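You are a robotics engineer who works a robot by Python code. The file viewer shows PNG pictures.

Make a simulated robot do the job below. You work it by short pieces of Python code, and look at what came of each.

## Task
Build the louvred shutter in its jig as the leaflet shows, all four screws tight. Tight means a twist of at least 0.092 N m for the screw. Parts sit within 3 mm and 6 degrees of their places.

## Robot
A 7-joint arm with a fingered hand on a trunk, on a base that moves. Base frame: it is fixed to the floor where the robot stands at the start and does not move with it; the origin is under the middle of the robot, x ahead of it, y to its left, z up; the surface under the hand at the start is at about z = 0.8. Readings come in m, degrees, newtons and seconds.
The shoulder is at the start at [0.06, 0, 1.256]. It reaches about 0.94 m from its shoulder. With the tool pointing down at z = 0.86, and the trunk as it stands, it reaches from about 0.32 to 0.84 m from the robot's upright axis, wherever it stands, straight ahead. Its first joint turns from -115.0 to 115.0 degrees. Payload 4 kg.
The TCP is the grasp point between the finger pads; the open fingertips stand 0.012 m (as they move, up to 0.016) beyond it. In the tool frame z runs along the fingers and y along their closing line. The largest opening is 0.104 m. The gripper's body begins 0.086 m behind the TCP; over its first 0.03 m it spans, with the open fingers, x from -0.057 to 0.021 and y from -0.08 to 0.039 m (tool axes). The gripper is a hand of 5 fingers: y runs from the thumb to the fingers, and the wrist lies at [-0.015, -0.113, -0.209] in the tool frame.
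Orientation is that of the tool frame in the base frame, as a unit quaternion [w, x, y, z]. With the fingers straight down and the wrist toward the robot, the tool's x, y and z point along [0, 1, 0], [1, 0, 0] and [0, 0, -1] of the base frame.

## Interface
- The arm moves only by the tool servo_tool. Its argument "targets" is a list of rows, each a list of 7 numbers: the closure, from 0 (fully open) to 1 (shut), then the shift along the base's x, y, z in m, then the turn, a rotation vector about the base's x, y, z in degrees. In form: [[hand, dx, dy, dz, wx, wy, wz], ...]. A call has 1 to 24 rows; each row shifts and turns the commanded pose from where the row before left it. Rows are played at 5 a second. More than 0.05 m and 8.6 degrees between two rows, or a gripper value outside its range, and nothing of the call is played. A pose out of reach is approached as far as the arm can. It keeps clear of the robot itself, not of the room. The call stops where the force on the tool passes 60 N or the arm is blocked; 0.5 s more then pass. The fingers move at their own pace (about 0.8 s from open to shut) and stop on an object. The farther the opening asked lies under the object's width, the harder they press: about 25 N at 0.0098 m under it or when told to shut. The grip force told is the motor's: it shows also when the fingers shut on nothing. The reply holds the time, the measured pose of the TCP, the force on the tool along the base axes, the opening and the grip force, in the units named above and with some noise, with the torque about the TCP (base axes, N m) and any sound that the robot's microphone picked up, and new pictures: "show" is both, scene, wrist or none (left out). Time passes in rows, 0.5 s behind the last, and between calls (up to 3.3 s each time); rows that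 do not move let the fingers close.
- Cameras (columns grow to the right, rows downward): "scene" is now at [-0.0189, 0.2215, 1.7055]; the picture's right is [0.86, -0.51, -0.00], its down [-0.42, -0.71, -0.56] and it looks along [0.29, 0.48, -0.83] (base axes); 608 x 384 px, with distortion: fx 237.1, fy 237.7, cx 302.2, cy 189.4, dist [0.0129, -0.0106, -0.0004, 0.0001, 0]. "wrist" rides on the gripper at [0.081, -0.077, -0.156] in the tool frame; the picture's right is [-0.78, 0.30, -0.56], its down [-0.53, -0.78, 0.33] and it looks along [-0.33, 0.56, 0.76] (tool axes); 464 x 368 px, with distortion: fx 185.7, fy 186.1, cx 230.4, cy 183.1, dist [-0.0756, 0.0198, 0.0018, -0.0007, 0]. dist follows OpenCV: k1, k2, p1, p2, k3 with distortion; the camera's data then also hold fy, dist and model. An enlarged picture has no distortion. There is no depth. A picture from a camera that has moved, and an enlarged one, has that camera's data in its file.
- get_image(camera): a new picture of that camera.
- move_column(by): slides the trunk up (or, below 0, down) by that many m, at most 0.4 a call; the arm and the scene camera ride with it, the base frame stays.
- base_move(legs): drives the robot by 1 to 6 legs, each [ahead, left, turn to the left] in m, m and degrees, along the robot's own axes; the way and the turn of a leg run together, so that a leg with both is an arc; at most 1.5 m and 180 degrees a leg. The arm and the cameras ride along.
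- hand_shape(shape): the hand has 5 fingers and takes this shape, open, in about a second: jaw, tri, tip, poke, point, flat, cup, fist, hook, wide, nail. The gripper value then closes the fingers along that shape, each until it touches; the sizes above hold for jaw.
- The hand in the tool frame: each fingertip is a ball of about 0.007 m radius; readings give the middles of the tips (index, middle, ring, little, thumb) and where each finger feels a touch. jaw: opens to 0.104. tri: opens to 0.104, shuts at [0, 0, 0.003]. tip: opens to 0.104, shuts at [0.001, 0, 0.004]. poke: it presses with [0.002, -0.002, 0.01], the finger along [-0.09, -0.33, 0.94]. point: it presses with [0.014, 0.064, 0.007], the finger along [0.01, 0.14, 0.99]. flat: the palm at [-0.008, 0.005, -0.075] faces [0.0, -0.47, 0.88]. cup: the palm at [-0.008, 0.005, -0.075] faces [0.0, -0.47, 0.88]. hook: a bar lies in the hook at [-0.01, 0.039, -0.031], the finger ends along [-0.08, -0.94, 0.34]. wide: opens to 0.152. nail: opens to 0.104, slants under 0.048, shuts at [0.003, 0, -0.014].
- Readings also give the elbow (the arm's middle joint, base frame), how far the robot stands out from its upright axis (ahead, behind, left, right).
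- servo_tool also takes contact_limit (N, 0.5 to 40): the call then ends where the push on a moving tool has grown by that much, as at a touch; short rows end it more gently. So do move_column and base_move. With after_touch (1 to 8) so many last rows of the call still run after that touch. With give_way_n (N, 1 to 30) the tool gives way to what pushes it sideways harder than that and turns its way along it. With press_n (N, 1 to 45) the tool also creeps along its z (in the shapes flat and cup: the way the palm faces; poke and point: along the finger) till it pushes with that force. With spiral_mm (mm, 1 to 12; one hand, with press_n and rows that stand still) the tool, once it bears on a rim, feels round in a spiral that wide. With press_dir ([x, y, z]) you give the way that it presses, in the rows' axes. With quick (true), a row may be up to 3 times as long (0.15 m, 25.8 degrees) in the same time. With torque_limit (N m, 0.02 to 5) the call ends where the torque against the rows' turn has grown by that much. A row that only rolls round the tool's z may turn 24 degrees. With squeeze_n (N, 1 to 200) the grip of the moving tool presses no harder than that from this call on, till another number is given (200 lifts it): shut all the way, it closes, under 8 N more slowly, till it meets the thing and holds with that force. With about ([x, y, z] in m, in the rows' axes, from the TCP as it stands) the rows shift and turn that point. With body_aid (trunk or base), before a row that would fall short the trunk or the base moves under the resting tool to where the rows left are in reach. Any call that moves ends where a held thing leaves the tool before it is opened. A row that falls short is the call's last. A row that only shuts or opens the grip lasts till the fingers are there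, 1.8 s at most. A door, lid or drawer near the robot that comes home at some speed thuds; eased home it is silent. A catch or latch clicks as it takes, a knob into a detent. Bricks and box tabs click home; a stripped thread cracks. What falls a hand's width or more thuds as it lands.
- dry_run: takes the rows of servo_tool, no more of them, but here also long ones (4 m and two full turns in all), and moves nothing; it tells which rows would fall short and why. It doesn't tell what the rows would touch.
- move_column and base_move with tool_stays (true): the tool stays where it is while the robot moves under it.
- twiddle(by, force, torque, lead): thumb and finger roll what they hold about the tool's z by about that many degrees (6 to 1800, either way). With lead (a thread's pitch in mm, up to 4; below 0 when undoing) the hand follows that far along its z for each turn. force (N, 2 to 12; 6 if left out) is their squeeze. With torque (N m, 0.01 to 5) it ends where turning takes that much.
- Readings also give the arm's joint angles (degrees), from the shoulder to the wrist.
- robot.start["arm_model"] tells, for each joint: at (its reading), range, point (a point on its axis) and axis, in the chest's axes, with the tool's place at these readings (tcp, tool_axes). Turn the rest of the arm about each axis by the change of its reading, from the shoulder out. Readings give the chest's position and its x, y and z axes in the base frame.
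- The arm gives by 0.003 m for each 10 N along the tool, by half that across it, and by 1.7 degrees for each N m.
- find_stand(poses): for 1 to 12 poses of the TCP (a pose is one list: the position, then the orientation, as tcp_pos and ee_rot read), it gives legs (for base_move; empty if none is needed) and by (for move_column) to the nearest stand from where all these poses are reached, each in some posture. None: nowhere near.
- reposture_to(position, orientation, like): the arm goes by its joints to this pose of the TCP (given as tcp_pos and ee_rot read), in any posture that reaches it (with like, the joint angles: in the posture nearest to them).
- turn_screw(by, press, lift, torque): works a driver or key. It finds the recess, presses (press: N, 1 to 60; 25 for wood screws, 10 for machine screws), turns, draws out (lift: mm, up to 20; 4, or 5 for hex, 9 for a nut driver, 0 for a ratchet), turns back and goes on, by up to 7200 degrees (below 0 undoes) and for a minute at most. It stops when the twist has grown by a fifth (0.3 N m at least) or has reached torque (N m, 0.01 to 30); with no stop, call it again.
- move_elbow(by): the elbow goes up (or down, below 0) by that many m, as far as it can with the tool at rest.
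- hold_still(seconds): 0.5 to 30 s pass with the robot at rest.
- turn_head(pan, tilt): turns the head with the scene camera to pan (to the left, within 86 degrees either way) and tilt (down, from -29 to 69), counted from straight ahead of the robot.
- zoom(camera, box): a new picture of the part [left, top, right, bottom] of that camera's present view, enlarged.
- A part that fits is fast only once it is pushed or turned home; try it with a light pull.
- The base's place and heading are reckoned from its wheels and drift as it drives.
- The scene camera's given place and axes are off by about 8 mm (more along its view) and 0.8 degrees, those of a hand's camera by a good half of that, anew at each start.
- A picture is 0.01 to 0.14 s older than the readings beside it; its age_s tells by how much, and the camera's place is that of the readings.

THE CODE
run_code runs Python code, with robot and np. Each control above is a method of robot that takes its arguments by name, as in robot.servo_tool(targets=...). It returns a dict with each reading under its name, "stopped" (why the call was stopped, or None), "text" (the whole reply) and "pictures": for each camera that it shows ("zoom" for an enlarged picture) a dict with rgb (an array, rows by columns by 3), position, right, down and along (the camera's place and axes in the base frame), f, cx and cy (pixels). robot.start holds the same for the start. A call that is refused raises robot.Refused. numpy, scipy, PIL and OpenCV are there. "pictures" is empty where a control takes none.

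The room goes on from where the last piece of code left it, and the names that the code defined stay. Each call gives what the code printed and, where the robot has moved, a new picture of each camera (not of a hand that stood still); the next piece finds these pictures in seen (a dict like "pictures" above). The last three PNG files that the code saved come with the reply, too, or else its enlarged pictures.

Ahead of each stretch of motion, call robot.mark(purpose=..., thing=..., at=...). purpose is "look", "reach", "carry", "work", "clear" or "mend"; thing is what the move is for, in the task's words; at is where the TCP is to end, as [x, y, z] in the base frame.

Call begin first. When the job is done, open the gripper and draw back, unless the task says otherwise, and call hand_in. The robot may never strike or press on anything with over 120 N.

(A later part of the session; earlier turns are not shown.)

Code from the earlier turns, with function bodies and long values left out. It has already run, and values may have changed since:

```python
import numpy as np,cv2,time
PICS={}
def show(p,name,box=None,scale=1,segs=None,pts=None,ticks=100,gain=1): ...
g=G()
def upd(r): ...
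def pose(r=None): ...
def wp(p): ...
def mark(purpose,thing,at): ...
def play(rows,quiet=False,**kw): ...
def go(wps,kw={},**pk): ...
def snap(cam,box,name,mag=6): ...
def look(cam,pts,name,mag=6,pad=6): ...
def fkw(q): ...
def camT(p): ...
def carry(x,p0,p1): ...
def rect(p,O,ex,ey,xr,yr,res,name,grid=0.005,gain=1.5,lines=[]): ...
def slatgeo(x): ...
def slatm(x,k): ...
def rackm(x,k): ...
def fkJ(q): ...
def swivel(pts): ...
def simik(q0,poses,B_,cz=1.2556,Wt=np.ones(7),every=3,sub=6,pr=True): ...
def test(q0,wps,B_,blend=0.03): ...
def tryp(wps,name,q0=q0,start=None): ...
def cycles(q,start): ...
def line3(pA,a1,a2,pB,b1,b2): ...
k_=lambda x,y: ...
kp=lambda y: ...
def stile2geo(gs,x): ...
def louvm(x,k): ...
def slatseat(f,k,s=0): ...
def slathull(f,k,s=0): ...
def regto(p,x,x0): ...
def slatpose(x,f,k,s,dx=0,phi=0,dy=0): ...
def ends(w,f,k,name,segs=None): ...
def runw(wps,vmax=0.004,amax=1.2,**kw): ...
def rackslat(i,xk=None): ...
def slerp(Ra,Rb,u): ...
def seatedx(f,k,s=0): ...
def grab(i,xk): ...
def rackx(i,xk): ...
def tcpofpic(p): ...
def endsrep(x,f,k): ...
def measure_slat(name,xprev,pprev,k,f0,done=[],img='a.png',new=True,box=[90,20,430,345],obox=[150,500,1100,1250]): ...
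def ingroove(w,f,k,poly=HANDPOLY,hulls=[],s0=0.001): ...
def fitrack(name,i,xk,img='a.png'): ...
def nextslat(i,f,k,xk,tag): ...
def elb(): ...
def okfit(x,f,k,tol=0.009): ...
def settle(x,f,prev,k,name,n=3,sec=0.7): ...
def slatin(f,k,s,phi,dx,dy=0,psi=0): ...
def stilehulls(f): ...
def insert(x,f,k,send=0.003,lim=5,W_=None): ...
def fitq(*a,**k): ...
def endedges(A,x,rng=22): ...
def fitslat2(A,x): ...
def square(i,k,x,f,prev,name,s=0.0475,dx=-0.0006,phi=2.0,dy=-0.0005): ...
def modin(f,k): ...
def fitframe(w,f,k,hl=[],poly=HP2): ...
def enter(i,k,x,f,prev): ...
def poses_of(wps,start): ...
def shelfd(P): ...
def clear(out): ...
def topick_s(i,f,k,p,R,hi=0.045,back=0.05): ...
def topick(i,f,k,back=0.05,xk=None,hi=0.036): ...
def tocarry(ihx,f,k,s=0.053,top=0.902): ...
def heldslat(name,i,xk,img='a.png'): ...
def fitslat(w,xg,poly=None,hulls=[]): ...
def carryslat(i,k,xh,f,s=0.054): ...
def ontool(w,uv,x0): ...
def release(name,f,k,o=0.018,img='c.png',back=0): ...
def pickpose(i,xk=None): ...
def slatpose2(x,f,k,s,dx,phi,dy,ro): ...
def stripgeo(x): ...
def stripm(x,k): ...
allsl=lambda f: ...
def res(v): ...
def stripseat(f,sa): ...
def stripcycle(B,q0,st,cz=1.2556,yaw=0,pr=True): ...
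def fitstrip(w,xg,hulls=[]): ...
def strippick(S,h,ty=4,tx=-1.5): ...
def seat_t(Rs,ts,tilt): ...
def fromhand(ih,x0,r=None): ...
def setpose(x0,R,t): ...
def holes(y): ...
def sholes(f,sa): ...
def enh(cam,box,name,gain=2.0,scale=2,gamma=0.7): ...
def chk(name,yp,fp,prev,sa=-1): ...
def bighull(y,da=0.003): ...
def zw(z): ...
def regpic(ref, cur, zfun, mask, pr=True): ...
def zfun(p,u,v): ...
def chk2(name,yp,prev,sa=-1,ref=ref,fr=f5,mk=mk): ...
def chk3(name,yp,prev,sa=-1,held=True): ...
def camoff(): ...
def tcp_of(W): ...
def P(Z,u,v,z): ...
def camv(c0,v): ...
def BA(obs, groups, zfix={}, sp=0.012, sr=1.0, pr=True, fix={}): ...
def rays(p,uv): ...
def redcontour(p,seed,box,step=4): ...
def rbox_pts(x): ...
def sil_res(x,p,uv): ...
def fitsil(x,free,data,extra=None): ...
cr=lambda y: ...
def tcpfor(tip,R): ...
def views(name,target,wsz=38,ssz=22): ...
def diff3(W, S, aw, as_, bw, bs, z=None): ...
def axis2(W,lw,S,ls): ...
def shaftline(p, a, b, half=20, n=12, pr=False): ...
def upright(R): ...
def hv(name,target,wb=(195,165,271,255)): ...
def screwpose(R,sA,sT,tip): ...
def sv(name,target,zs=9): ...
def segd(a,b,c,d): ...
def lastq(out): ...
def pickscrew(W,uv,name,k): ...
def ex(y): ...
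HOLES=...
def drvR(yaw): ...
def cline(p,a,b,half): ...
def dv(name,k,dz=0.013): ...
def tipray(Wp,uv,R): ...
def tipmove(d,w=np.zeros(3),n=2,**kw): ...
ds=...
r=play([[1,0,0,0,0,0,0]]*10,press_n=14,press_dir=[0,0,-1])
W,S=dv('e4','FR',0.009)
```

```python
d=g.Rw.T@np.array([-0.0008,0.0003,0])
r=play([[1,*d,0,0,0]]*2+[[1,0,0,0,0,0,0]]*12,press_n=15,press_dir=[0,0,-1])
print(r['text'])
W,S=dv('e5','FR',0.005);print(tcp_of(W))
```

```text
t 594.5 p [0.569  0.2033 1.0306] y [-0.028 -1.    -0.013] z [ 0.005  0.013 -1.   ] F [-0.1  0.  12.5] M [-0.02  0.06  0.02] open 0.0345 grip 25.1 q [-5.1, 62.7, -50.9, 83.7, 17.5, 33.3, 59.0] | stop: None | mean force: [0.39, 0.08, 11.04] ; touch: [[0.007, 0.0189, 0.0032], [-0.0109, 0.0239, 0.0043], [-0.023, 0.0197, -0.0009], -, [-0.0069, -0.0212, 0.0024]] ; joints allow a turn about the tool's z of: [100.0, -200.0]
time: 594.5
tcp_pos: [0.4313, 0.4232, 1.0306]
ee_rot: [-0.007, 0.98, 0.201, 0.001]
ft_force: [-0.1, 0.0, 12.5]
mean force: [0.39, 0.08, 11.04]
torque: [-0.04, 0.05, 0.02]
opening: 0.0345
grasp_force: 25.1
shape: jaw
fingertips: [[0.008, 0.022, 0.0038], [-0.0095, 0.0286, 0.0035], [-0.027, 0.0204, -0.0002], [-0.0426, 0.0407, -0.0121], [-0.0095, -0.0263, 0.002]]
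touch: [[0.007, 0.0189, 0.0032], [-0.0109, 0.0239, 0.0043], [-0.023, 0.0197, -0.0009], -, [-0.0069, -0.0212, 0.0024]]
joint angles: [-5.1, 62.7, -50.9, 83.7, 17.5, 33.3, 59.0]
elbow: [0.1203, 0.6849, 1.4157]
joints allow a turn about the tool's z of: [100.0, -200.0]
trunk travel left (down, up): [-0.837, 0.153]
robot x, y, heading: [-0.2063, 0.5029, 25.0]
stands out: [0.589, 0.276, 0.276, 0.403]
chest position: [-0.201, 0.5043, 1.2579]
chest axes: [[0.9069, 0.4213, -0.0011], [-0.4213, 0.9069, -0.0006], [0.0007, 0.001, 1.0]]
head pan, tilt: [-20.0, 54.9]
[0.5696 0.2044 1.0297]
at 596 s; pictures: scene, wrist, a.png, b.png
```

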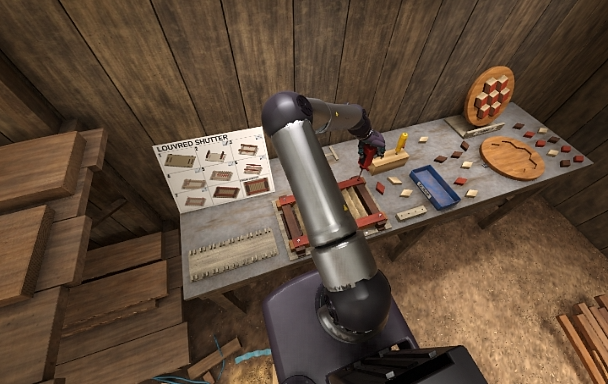

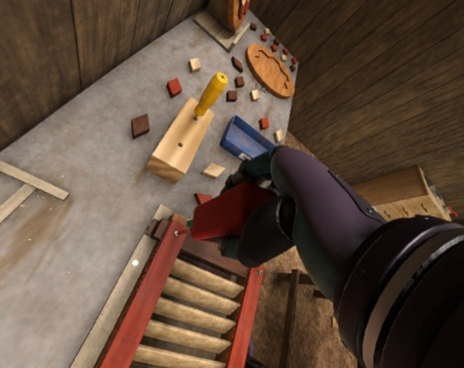

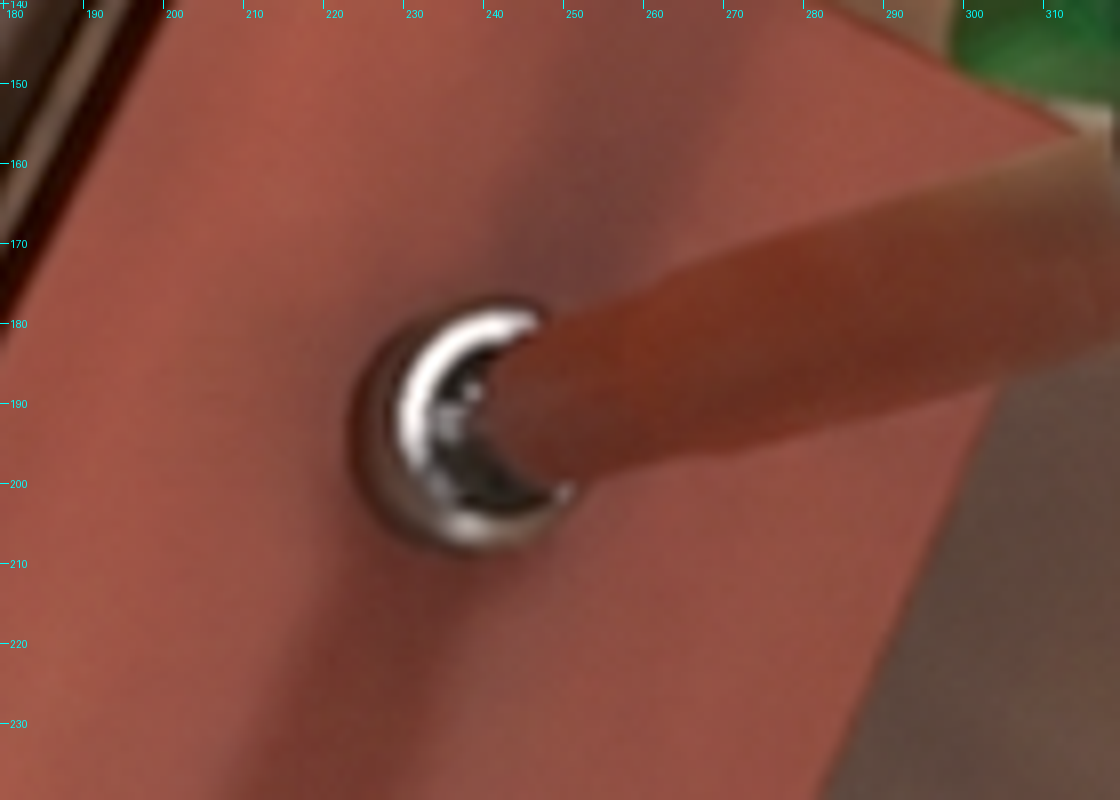

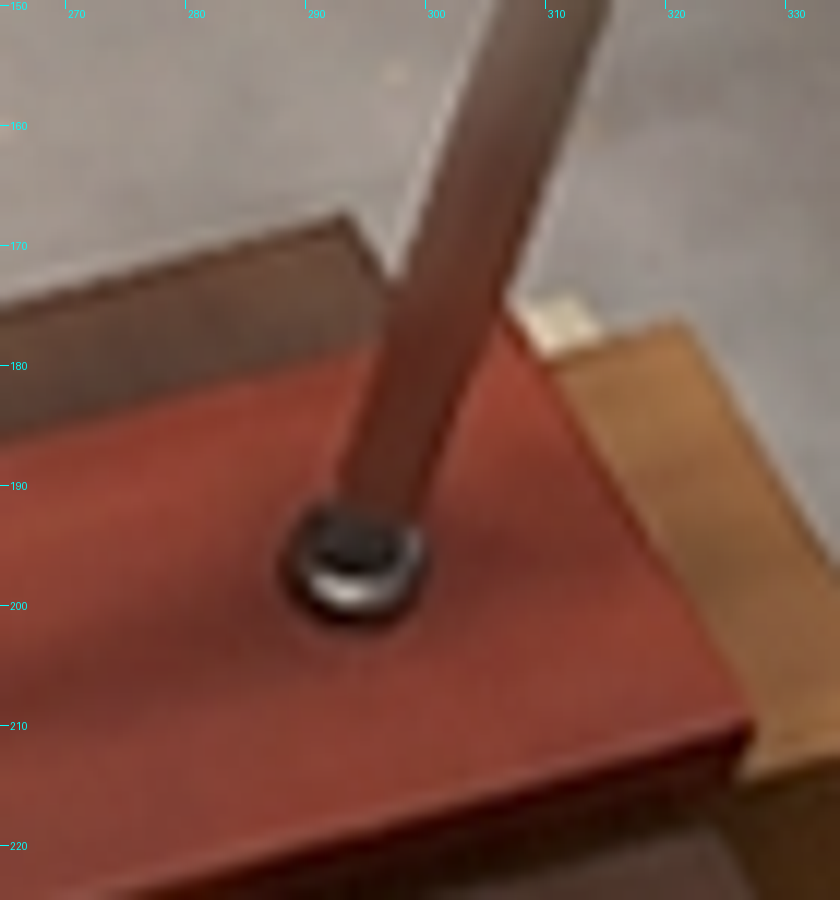

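```python
snap('wrist',[150,140,310,270],'e5wb',3);Wb2=wp(PICS['e5wb']);show(Wb2,'a.png',scale=2,gain=1.6,ticks=20)
look('scene',np.array([[0.57,0.204,1.08],[0.57,0.204,0.86]]),'e5sb',5,pad=10);Sb=wp(PICS['e5sb']);show(Sb,'b.png',scale=2,gain=1.3,ticks=20)
r=robot.hold_still(seconds=1);upd(r);print(r['text'])
```

```text
time: 601.4
tcp_pos: [0.4315, 0.4248, 1.0271]
ee_rot: [-0.007, 0.98, 0.201, 0.0]
ft_force: [-0.3, -0.9, 7.0]
mean force: [0.07, -0.49, 7.53]
torque: [-0.07, -0.02, 0.0]
opening: 0.0349
grasp_force: 24.8
shape: jaw
fingertips: [[0.0069, 0.0221, 0.0027], [-0.0097, 0.0291, 0.0041], [-0.0275, 0.0195, 0.0001], [-0.0426, 0.0407, -0.0121], [-0.0121, -0.0247, 0.0011]]
touch: [[0.0053, 0.0175, 0.0042], [-0.0117, 0.0249, 0.0039], [-0.0227, 0.0169, -0.0001], -, [-0.0097, -0.0206, 0.001]]
joint angles: [-5.1, 62.9, -50.8, 83.7, 17.5, 33.1, 59.0]
elbow: [0.1223, 0.6828, 1.4161]
trunk travel left (down, up): [-0.837, 0.153]
robot x, y, heading: [-0.2063, 0.5029, 25.0]
stands out: [0.589, 0.276, 0.276, 0.404]
chest position: [-0.2005, 0.5042, 1.2579]
chest axes: [[0.9069, 0.4213, -0.0014], [-0.4213, 0.9069, -0.0004], [0.0011, 0.001, 1.0]]
head pan, tilt: [-20.0, 54.9]
at 602 s; pictures: scene, wrist, a.png, b.png
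```

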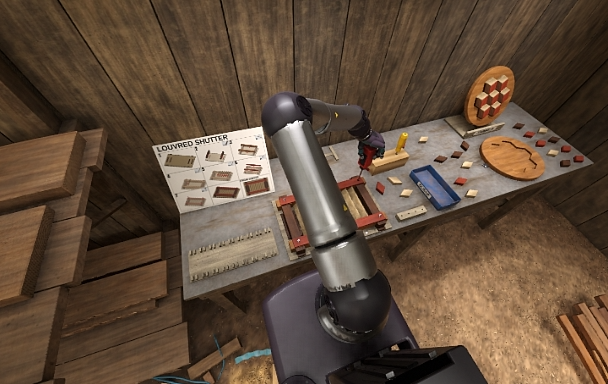

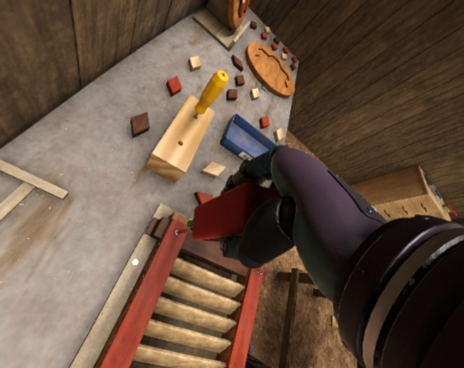

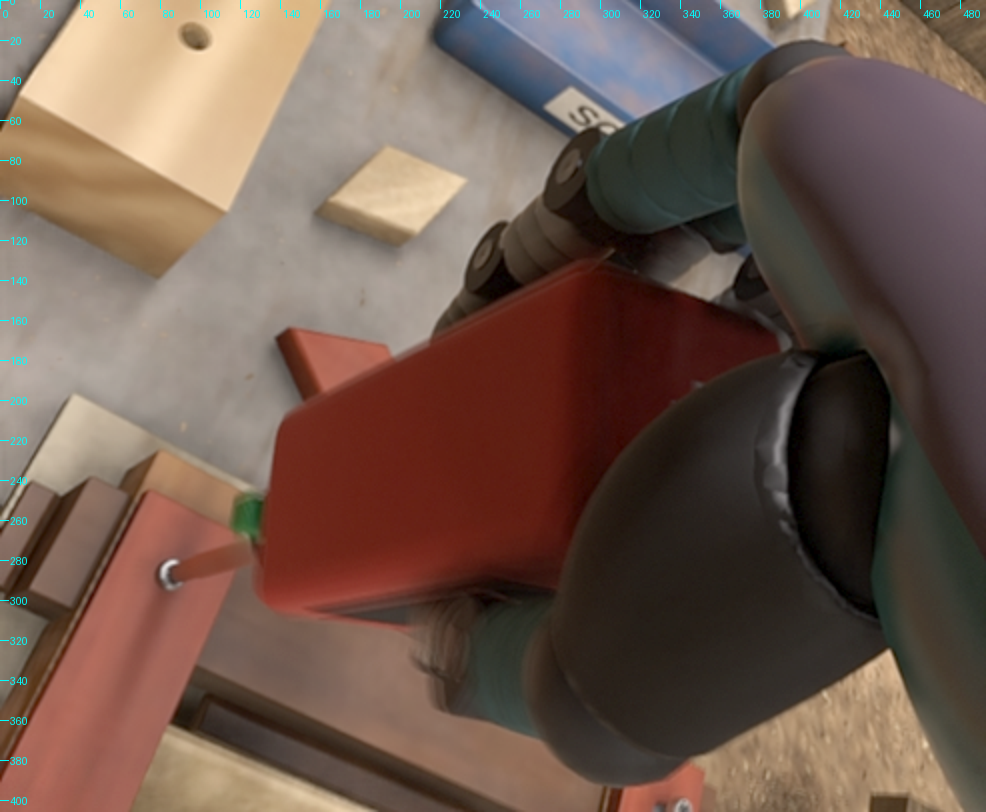

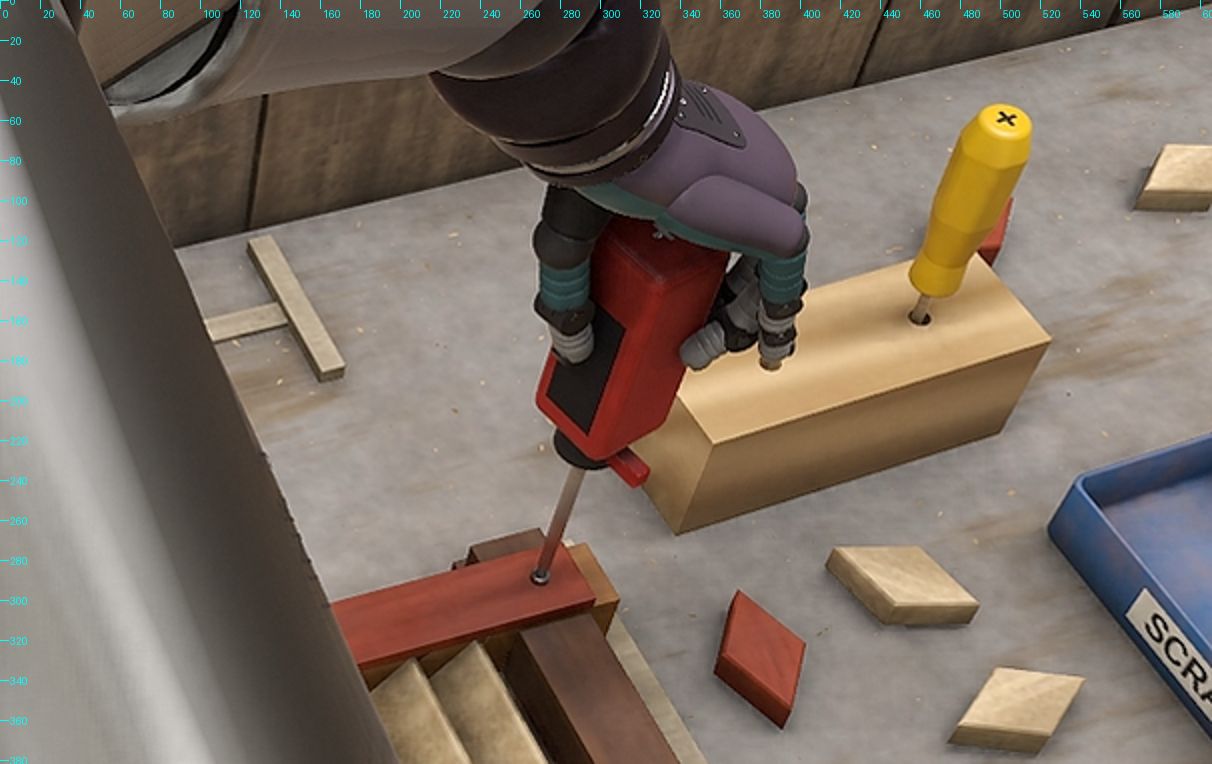

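```python
mark('clear','screw',pose()[0]+[0,0,0.025])
r=play([[1,0,0,z,0,0,0] for z in (0.008,0.012,0.008)])
print(r['text'])
W,S=dv('e6','FR',0.005);print(tcp_of(W))
snap('wrist',[150,140,310,270],'e6wb',3);Wb2=wp(PICS['e6wb']);show(Wb2,'c.png',scale=2,gain=1.6,ticks=20)
```

```text
t 603.0 p [0.5701 0.2037 1.0524] y [-0.034 -0.999 -0.02 ] z [ 0.005  0.019 -1.   ] F [-0.1 -0.4 -2.9] M [-0.03 -0.02 -0.02] open 0.0347 grip 25.2 q [-5.7, 60.1, -52.0, 83.9, 16.7, 35.5, 58.3] | stop: None | touch: [[0.0047, 0.0184, 0.0034], [-0.0123, 0.0245, 0.0031], [-0.0231, 0.0182, 0.0002], -, [-0.0094, -0.0204, 0.0009]] ; joints allow a turn about the tool's z of: [90.0, -200.0]
time: 603.0
tcp_pos: [0.4321, 0.4241, 1.0524]
ee_rot: [-0.01, 0.98, 0.198, 0.0]
ft_force: [0.1, -0.4, -2.9]
torque: [-0.02, -0.03, -0.02]
opening: 0.0347
grasp_force: 25.2
shape: jaw
fingertips: [[0.0062, 0.0227, 0.0044], [-0.0097, 0.0291, 0.0041], [-0.0275, 0.0195, 0.0001], [-0.0426, 0.0407, -0.0121], [-0.011, -0.0256, 0.0011]]
touch: [[0.0047, 0.0184, 0.0034], [-0.0123, 0.0245, 0.0031], [-0.0231, 0.0182, 0.0002], -, [-0.0094, -0.0204, 0.0009]]
joint angles: [-5.7, 60.1, -52.0, 83.9, 16.7, 35.5, 58.3]
elbow: [0.1132, 0.6814, 1.4335]
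joints allow a turn about the tool's z of: [90.0, -200.0]
trunk travel left (down, up): [-0.837, 0.153]
robot x, y, heading: [-0.2063, 0.5029, 25.0]
stands out: [0.59, 0.276, 0.276, 0.403]
chest position: [-0.1995, 0.5035, 1.2571]
chest axes: [[0.9069, 0.4213, -0.0021], [-0.4213, 0.9069, 0.0], [0.0019, 0.0009, 1.0]]
head pan, tilt: [-20.0, 54.9]
[0.5703 0.205  1.0512]
at 603 s; pictures: scene, wrist, a.png, b.png, c.png
```

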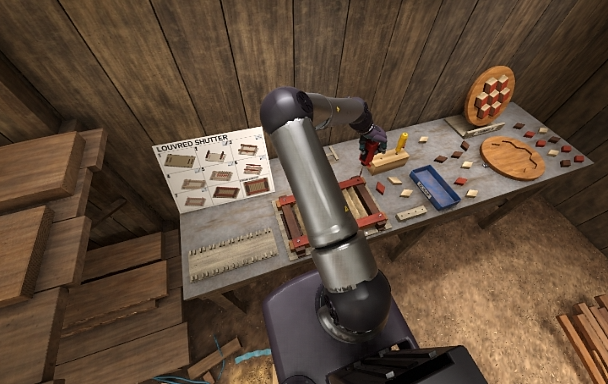

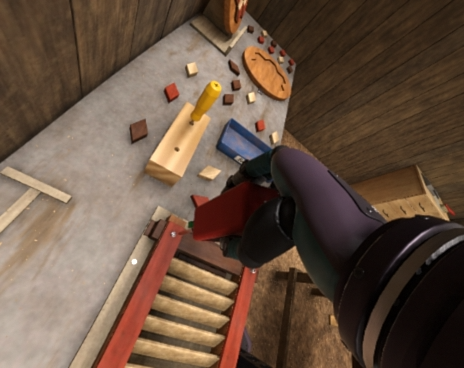

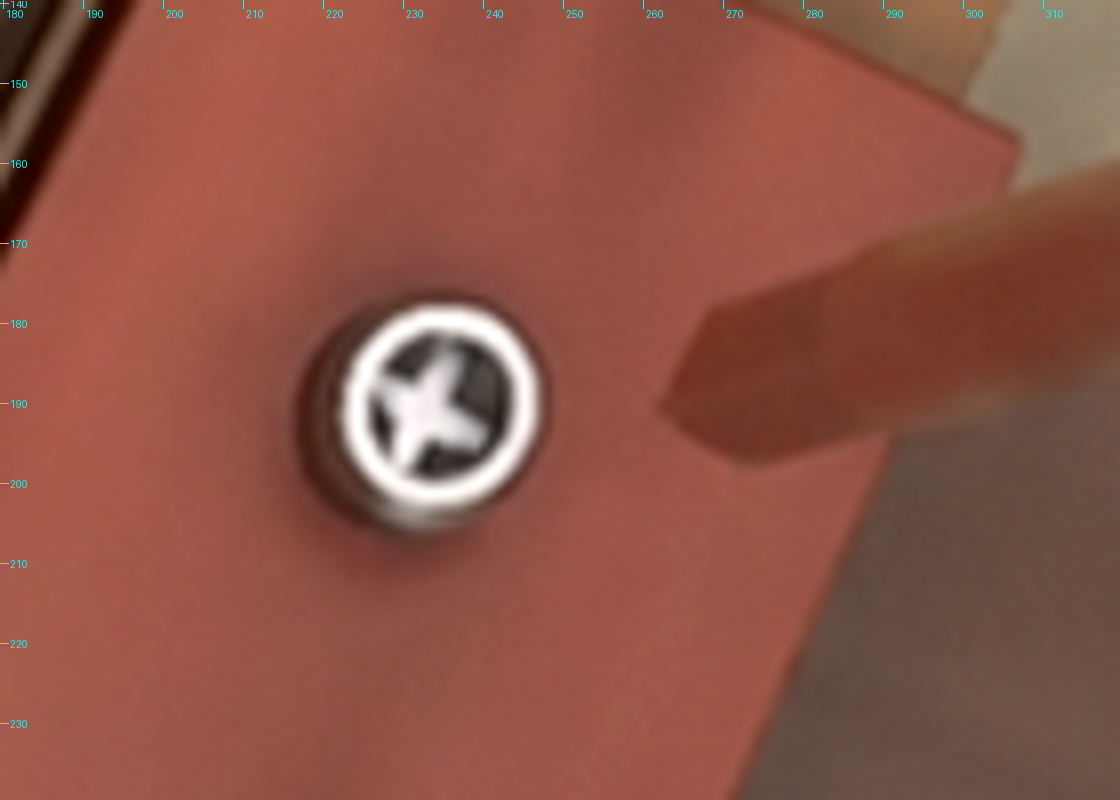

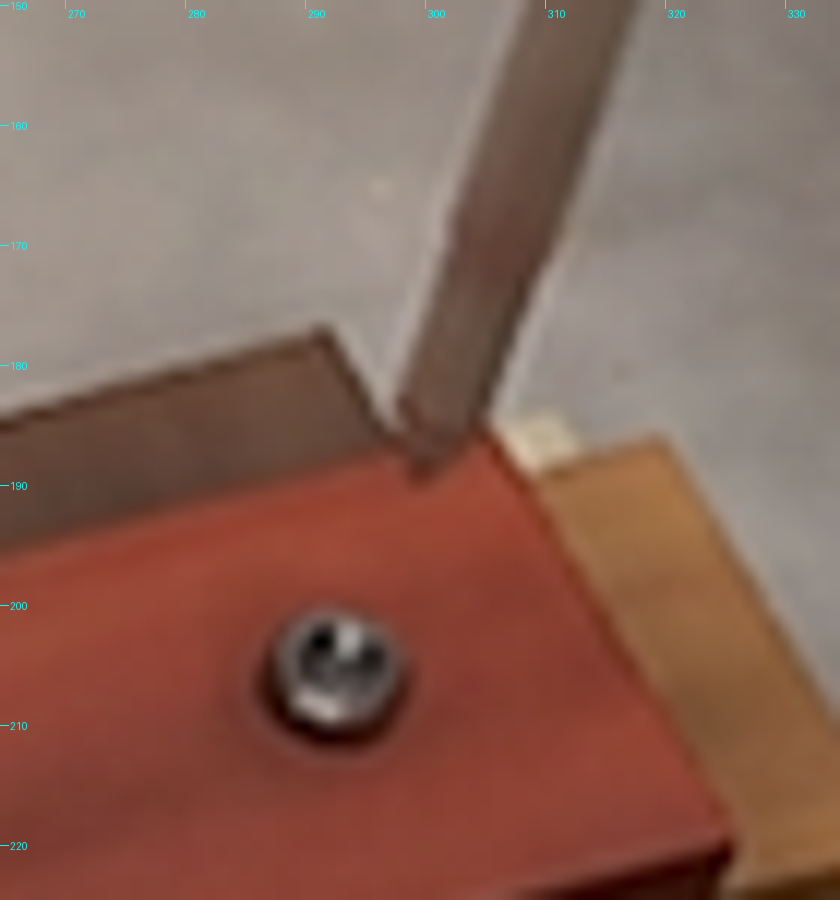

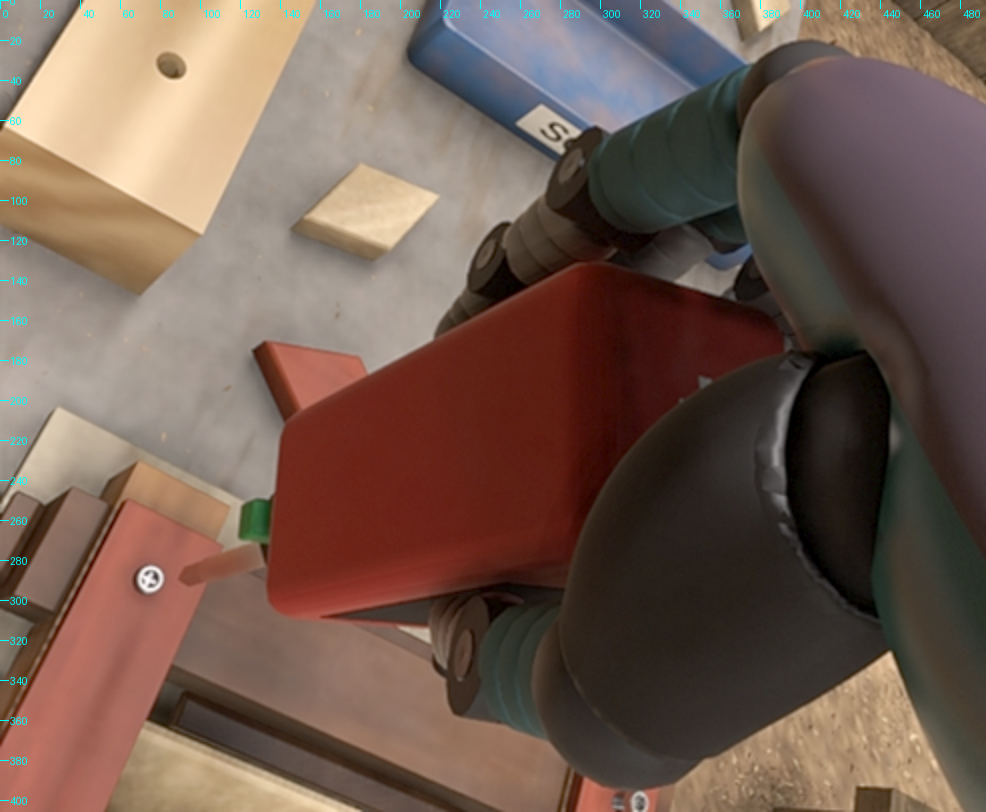

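```python
p_,R_=pose()
B,dt=diff3(W,S,(263.5,190),(299.4,190),(234.8,190.2),(292.8,204.7),0.8612)
TIPn=R_.T@(B+dt-tcp_of(W));print(TIPn)
show(W,'a.png',box=[230,120,380,220],scale=7,gain=1.3,ticks=10);show(S,'b.png',box=[250,90,370,220],scale=7,gain=1.2,ticks=10)
ls=cline(S,(320.5,128),(307.3,167),8)
print(g.last['fingertips'])
```

```text
target [0.5672 0.203  0.8612] d mm [-2.6  1.1 21.4] res [ 0.1 -0.1 -0.5  0.1]
[-0.0063  0.0044  0.1685]
[-0.6 -0.5 -0.2 -0.1  0.   0.   0.1  0.1  0.1  0.1  0.1  0.2] [8.  8.6 8.8 9.  9.2 9.2 9.  9.  9.  9.  9.  9.2]
[[0.0062, 0.0227, 0.0044], [-0.0097, 0.0291, 0.0041], [-0.0275, 0.0195, 0.0001], [-0.0426, 0.0407, -0.0121], [-0.011, -0.0256, 0.0011]]
at 603 s; pictures: a.png, b.png
```

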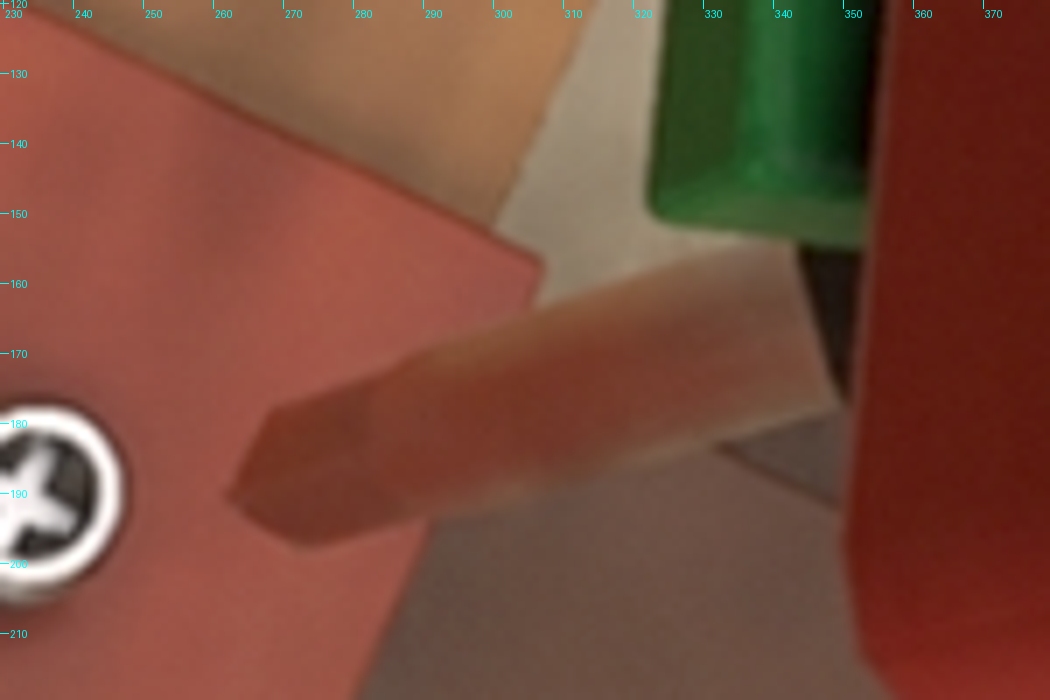

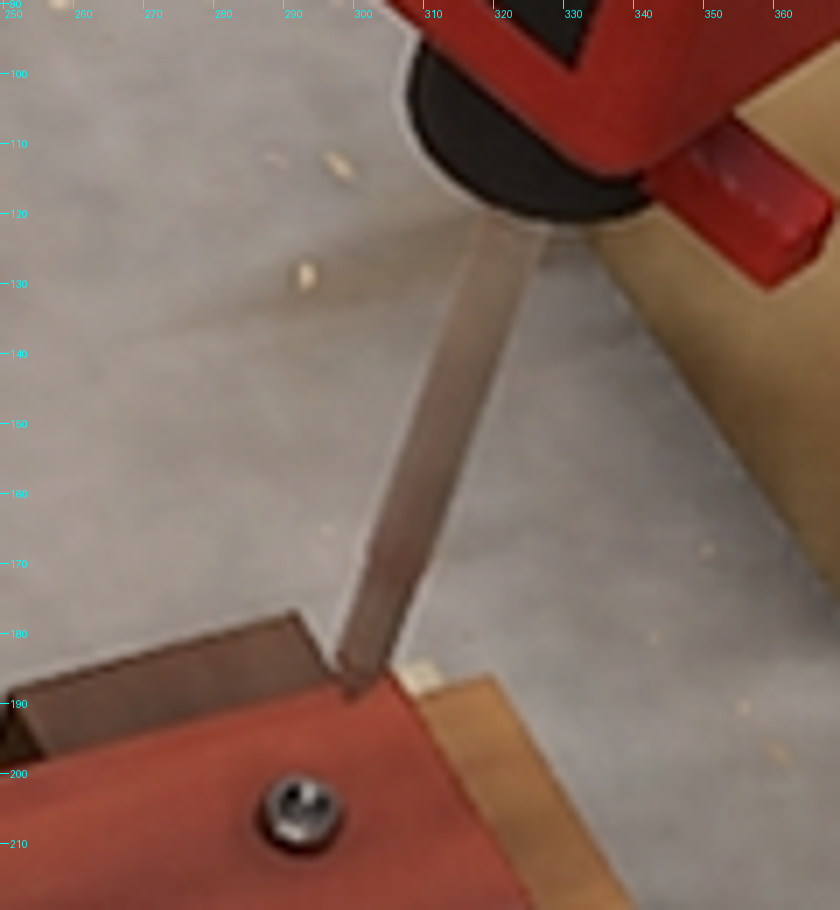

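```python
TIP=TIPn.copy()
d,ang=axis2(W,[(272,187.6),(335,167.7)],S,[(320.4,128),(307.2,167)]);print(R_.T@d,ang)
AX=0.5*(R_.T@d)+0.5*np.array([-0.008,0.026,1]);AX/=np.linalg.norm(AX);print(AX)
HOLES['FR']=np.array([0.5672,0.203,0.8572])
HOLES['FL']=np.array([0.5733,0.5533,0.8572])
R=drvR(-98);p=tcpfor(HOLES['FL']+[0,0,0.018],R)
mark('carry','electric driver',p)
r=go([(p+[0,-0.04,0.012],R),(p,R)],vmax=0.04,ease=3)
W,S=dv('f1','FL');print(tcp_of(W))
```

```text
[0.0038 0.0142 0.9999] 82.60996309735346
[-0.0021  0.0201  0.9998]
t 606.6 p [0.5798 0.5538 1.042 ] y [-0.139 -0.99  -0.016] z [ 0.003  0.016 -1.   ] F [-0.1  0.5 -2.6] M [ 0.   -0.01 -0.02] open 0.0346 grip 25.1 q [-49.8, 63.6, -58.1, 87.6, 17.6, 60.1, 95.9] | stop: None | touch: [[0.0049, 0.0183, 0.0045], [-0.0116, 0.0255, 0.0038], [-0.0226, 0.0176, 0.0003], -, [-0.0107, -0.0193, 0.001]] ; joints allow a turn about the tool's z of: [100.0, -310.0]
[0.5804 0.5547 1.0421]
at 607 s; pictures: scene, wrist, a.png, b.png
```

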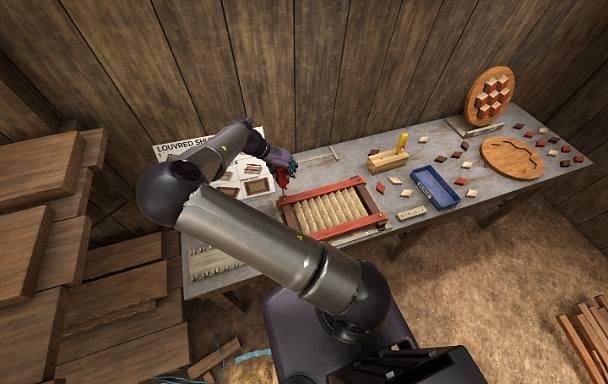

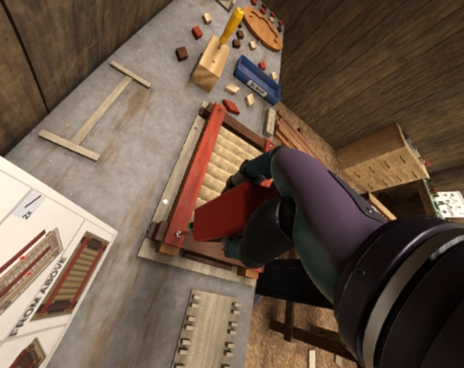

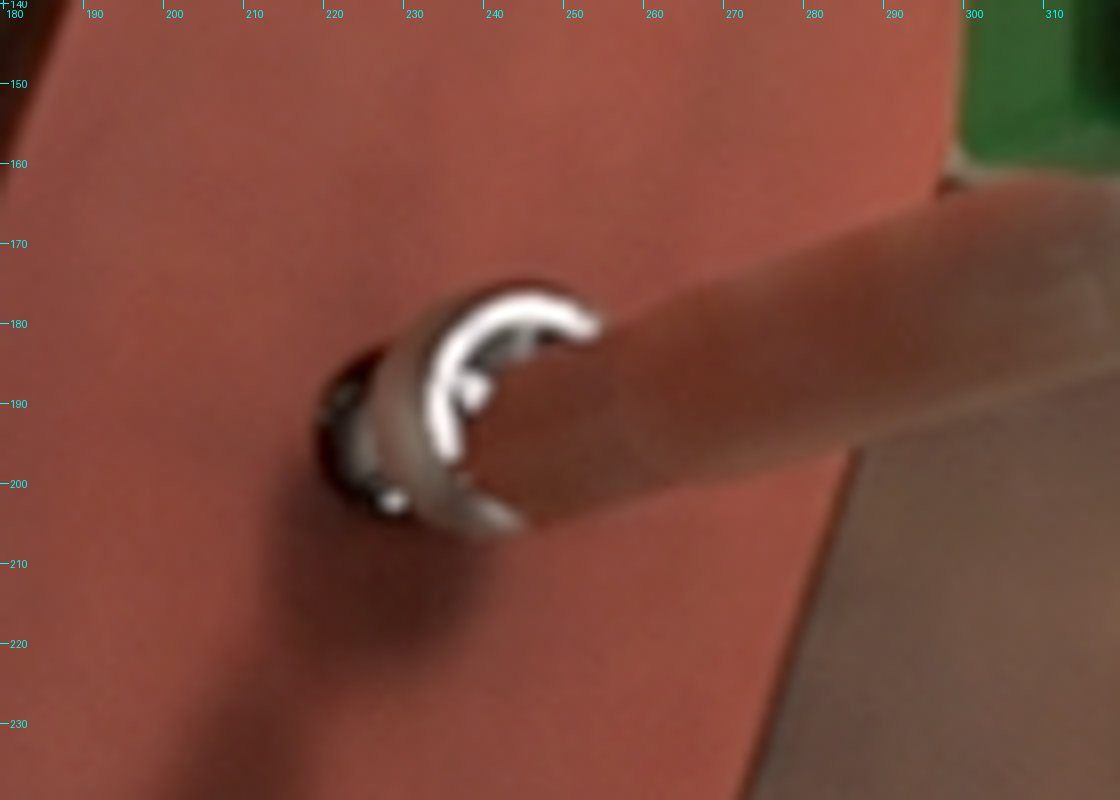

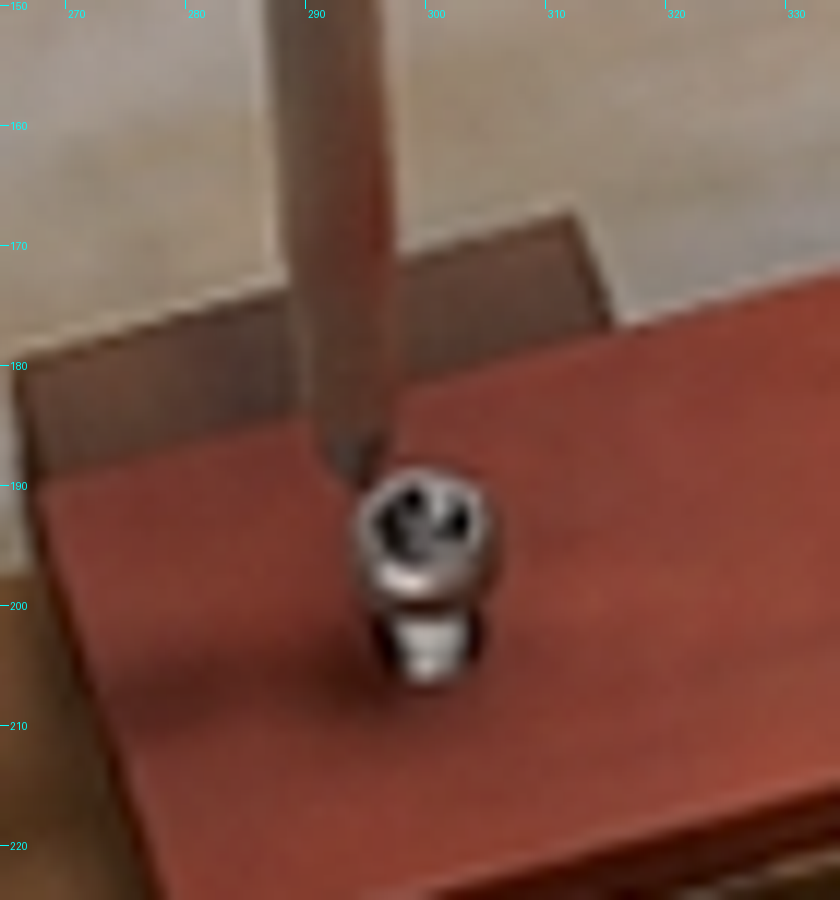

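```python
B,dt=diff3(W,S,(239.5,198.3),(294.4,190.7),(245.5,189.5),(299.8,193.4),0.870)
p_,R_=pose();print(R_.T@(B+dt-tcp_of(W)),upright(R_))
```

```text
target [0.5723 0.5528 0.87  ] d mm [1.7 3.4 2.7] res [ 0.  -0.1 -0.2  0.1]
[-0.0066  0.0021  0.1693] [ 0.2107 -0.1301  0.    ]
at 607 s; pictures: none, as the robot has not moved
```

```python
r=tipmove([-0.0017,-0.0034,0.0])
W,S=dv('f2','FL');print(tcp_of(W))
```

```text
t 607.3 p [0.5777 0.5497 1.042 ] y [-0.139 -0.99  -0.016] z [ 0.005  0.015 -1.   ] F [ 0.   0.  -1.8] M [ 0.01 -0.04  0.  ] open 0.0342 grip 24.8 q [-49.7, 63.4, -58.2, 88.2, 17.6, 59.6, 95.6] | stop: None | touch: [[0.0058, 0.0178, 0.0046], [-0.0105, 0.0248, 0.0038], [-0.0232, 0.0167, 0.0002], -, [-0.0096, -0.0196, 0.0008]] ; joints allow a turn about the tool's z of: [100.0, -310.0]
[0.5769 0.5512 1.0431]
at 607 s; pictures: scene, wrist, a.png, b.png
```

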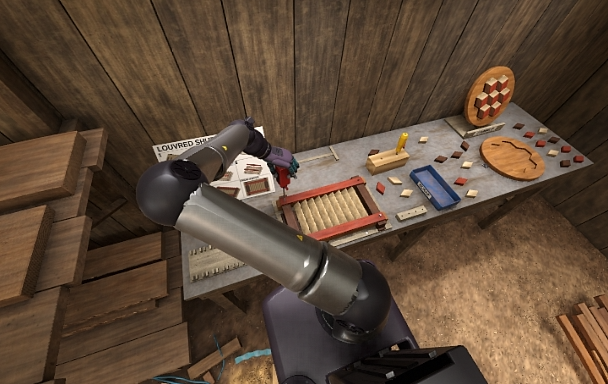

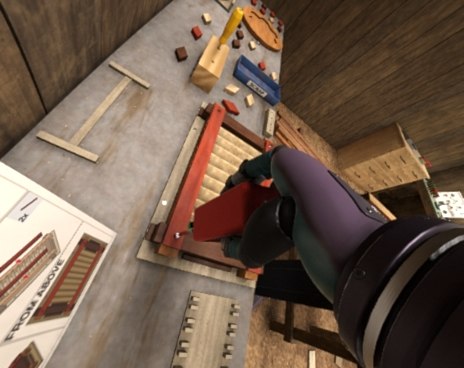

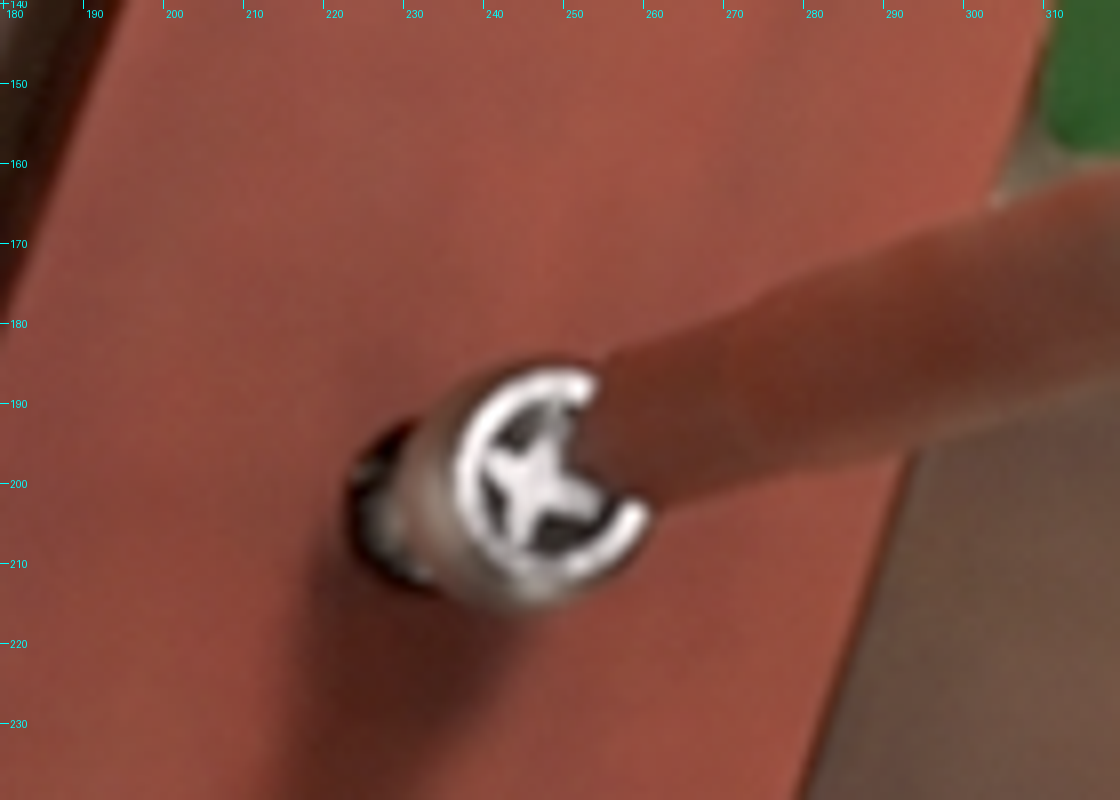

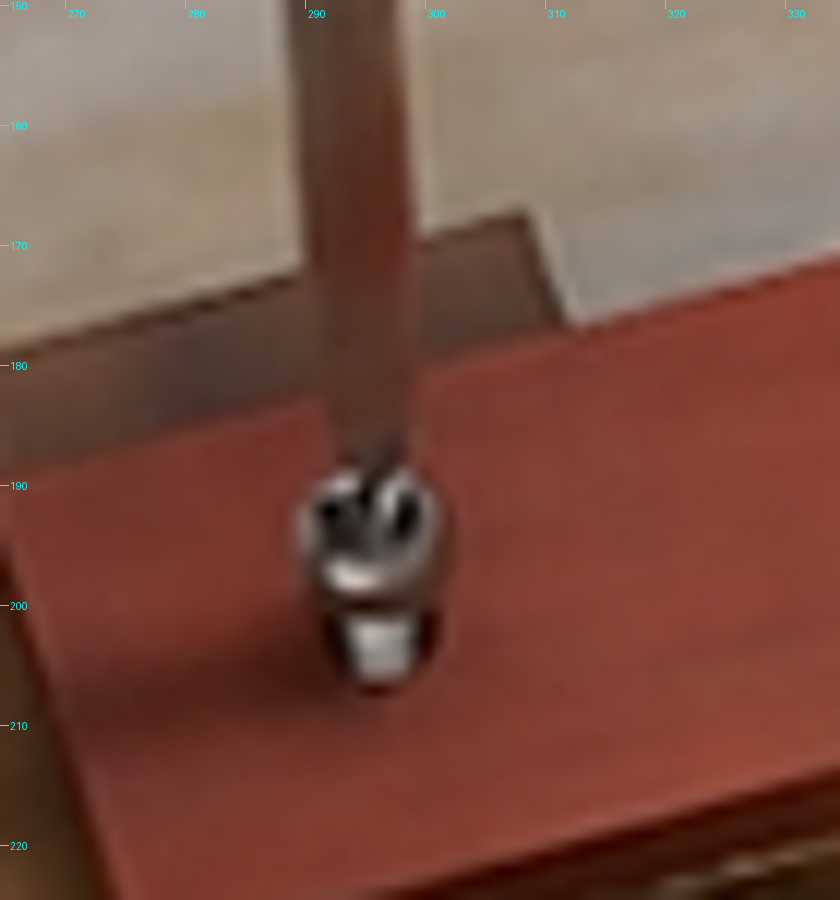

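```python
def drive_screw(k,zseat,press=14,tl=0.11,n=24):
    mark('work','screw',[*pose()[0][:2],zseat])
    for i in range(3):
        r=play([[1,0,0,0,0,0,-0.1]]*(n if i==0 else 6),press_n=press,press_dir=[0,0,-1],torque_limit=tl)
        print(r['fingertips'],r['torque'],r.get('sound'),[l for l in r['text'].split('\n') if 'sound' in l or 'hear' in l])
        if r['stopped'] or pose()[0][2]<zseat+0.001: break
    return r
def liftoff(h=0.028):
    mark('clear','screw',pose()[0]+[0,0,h])
    r=play([[1,0,0,h*z,0,0,0] for z in (0.3,0.42,0.28)]);print([l for l in r['text'].split('\n') if 'sound' in l or 'hear' in l]);return r
zs_=1.0278
r=drive_screw('FL',zs_)
snap('wrist',[160,200,215,255],'f3w',6)
if pose()[0][2]<zs_+0.003: liftoff()
W,S=dv('f4','FL',0.005);print(tcp_of(W))
show(wp(PICS['f3w']),'c.png',scale=2,gain=1.3,ticks=20)
```

```text
t 612.7 p [0.5784 0.5486 1.027 ] y [-0.177 -0.984 -0.018] z [ 0.004  0.018 -1.   ] F [0.6 0.1 2.6] M [0.09 0.01 0.01] open 0.0345 grip 24.5 q [-48.5, 65.3, -57.2, 86.9, 18.7, 60.2, 97.5] | stop: stopped in row 24: the torque grew by the amount asked; the commanded pose is now the measured one | touch: [[0.0055, 0.0189, 0.0044], [-0.0107, 0.0255, 0.0045], [-0.0224, 0.0174, 0.0], -, [-0.0086, -0.0209, 0.0014]] ; joints allow a turn about the tool's z of: [100.0, -120.0] ; stopped in row 24: the torque grew by the amount asked; the commanded pose is now the measured one
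[[0.0069, 0.0215, 0.0043], [-0.01, 0.0294, 0.0043], [-0.0279, 0.0198, -0.0002], [-0.0426, 0.0407, -0.0121], [-0.0113, -0.0246, 0.0021]] [0.08, 0.05, 0.01] None []
t 614.1 p [0.578  0.5492 1.0533] y [-0.179 -0.984 -0.018] z [ 0.004  0.018 -1.   ] F [-0.4 -0.4 -2.9] M [ 0.02 -0.04 -0.01] open 0.0348 grip 24.7 q [-49.3, 62.5, -58.8, 87.2, 17.2, 62.4, 96.8] | stop: None | touch: [[0.0055, 0.0201, 0.0043], [-0.0111, 0.0249, 0.0041], [-0.0236, 0.0175, -0.0003], -, [-0.0097, -0.0204, 0.0015]] ; joints allow a turn about the tool's z of: [100.0, -310.0]
[]
[0.5783 0.5502 1.0528]
at 614 s; pictures: scene, wrist, a.png, b.png, c.png
```

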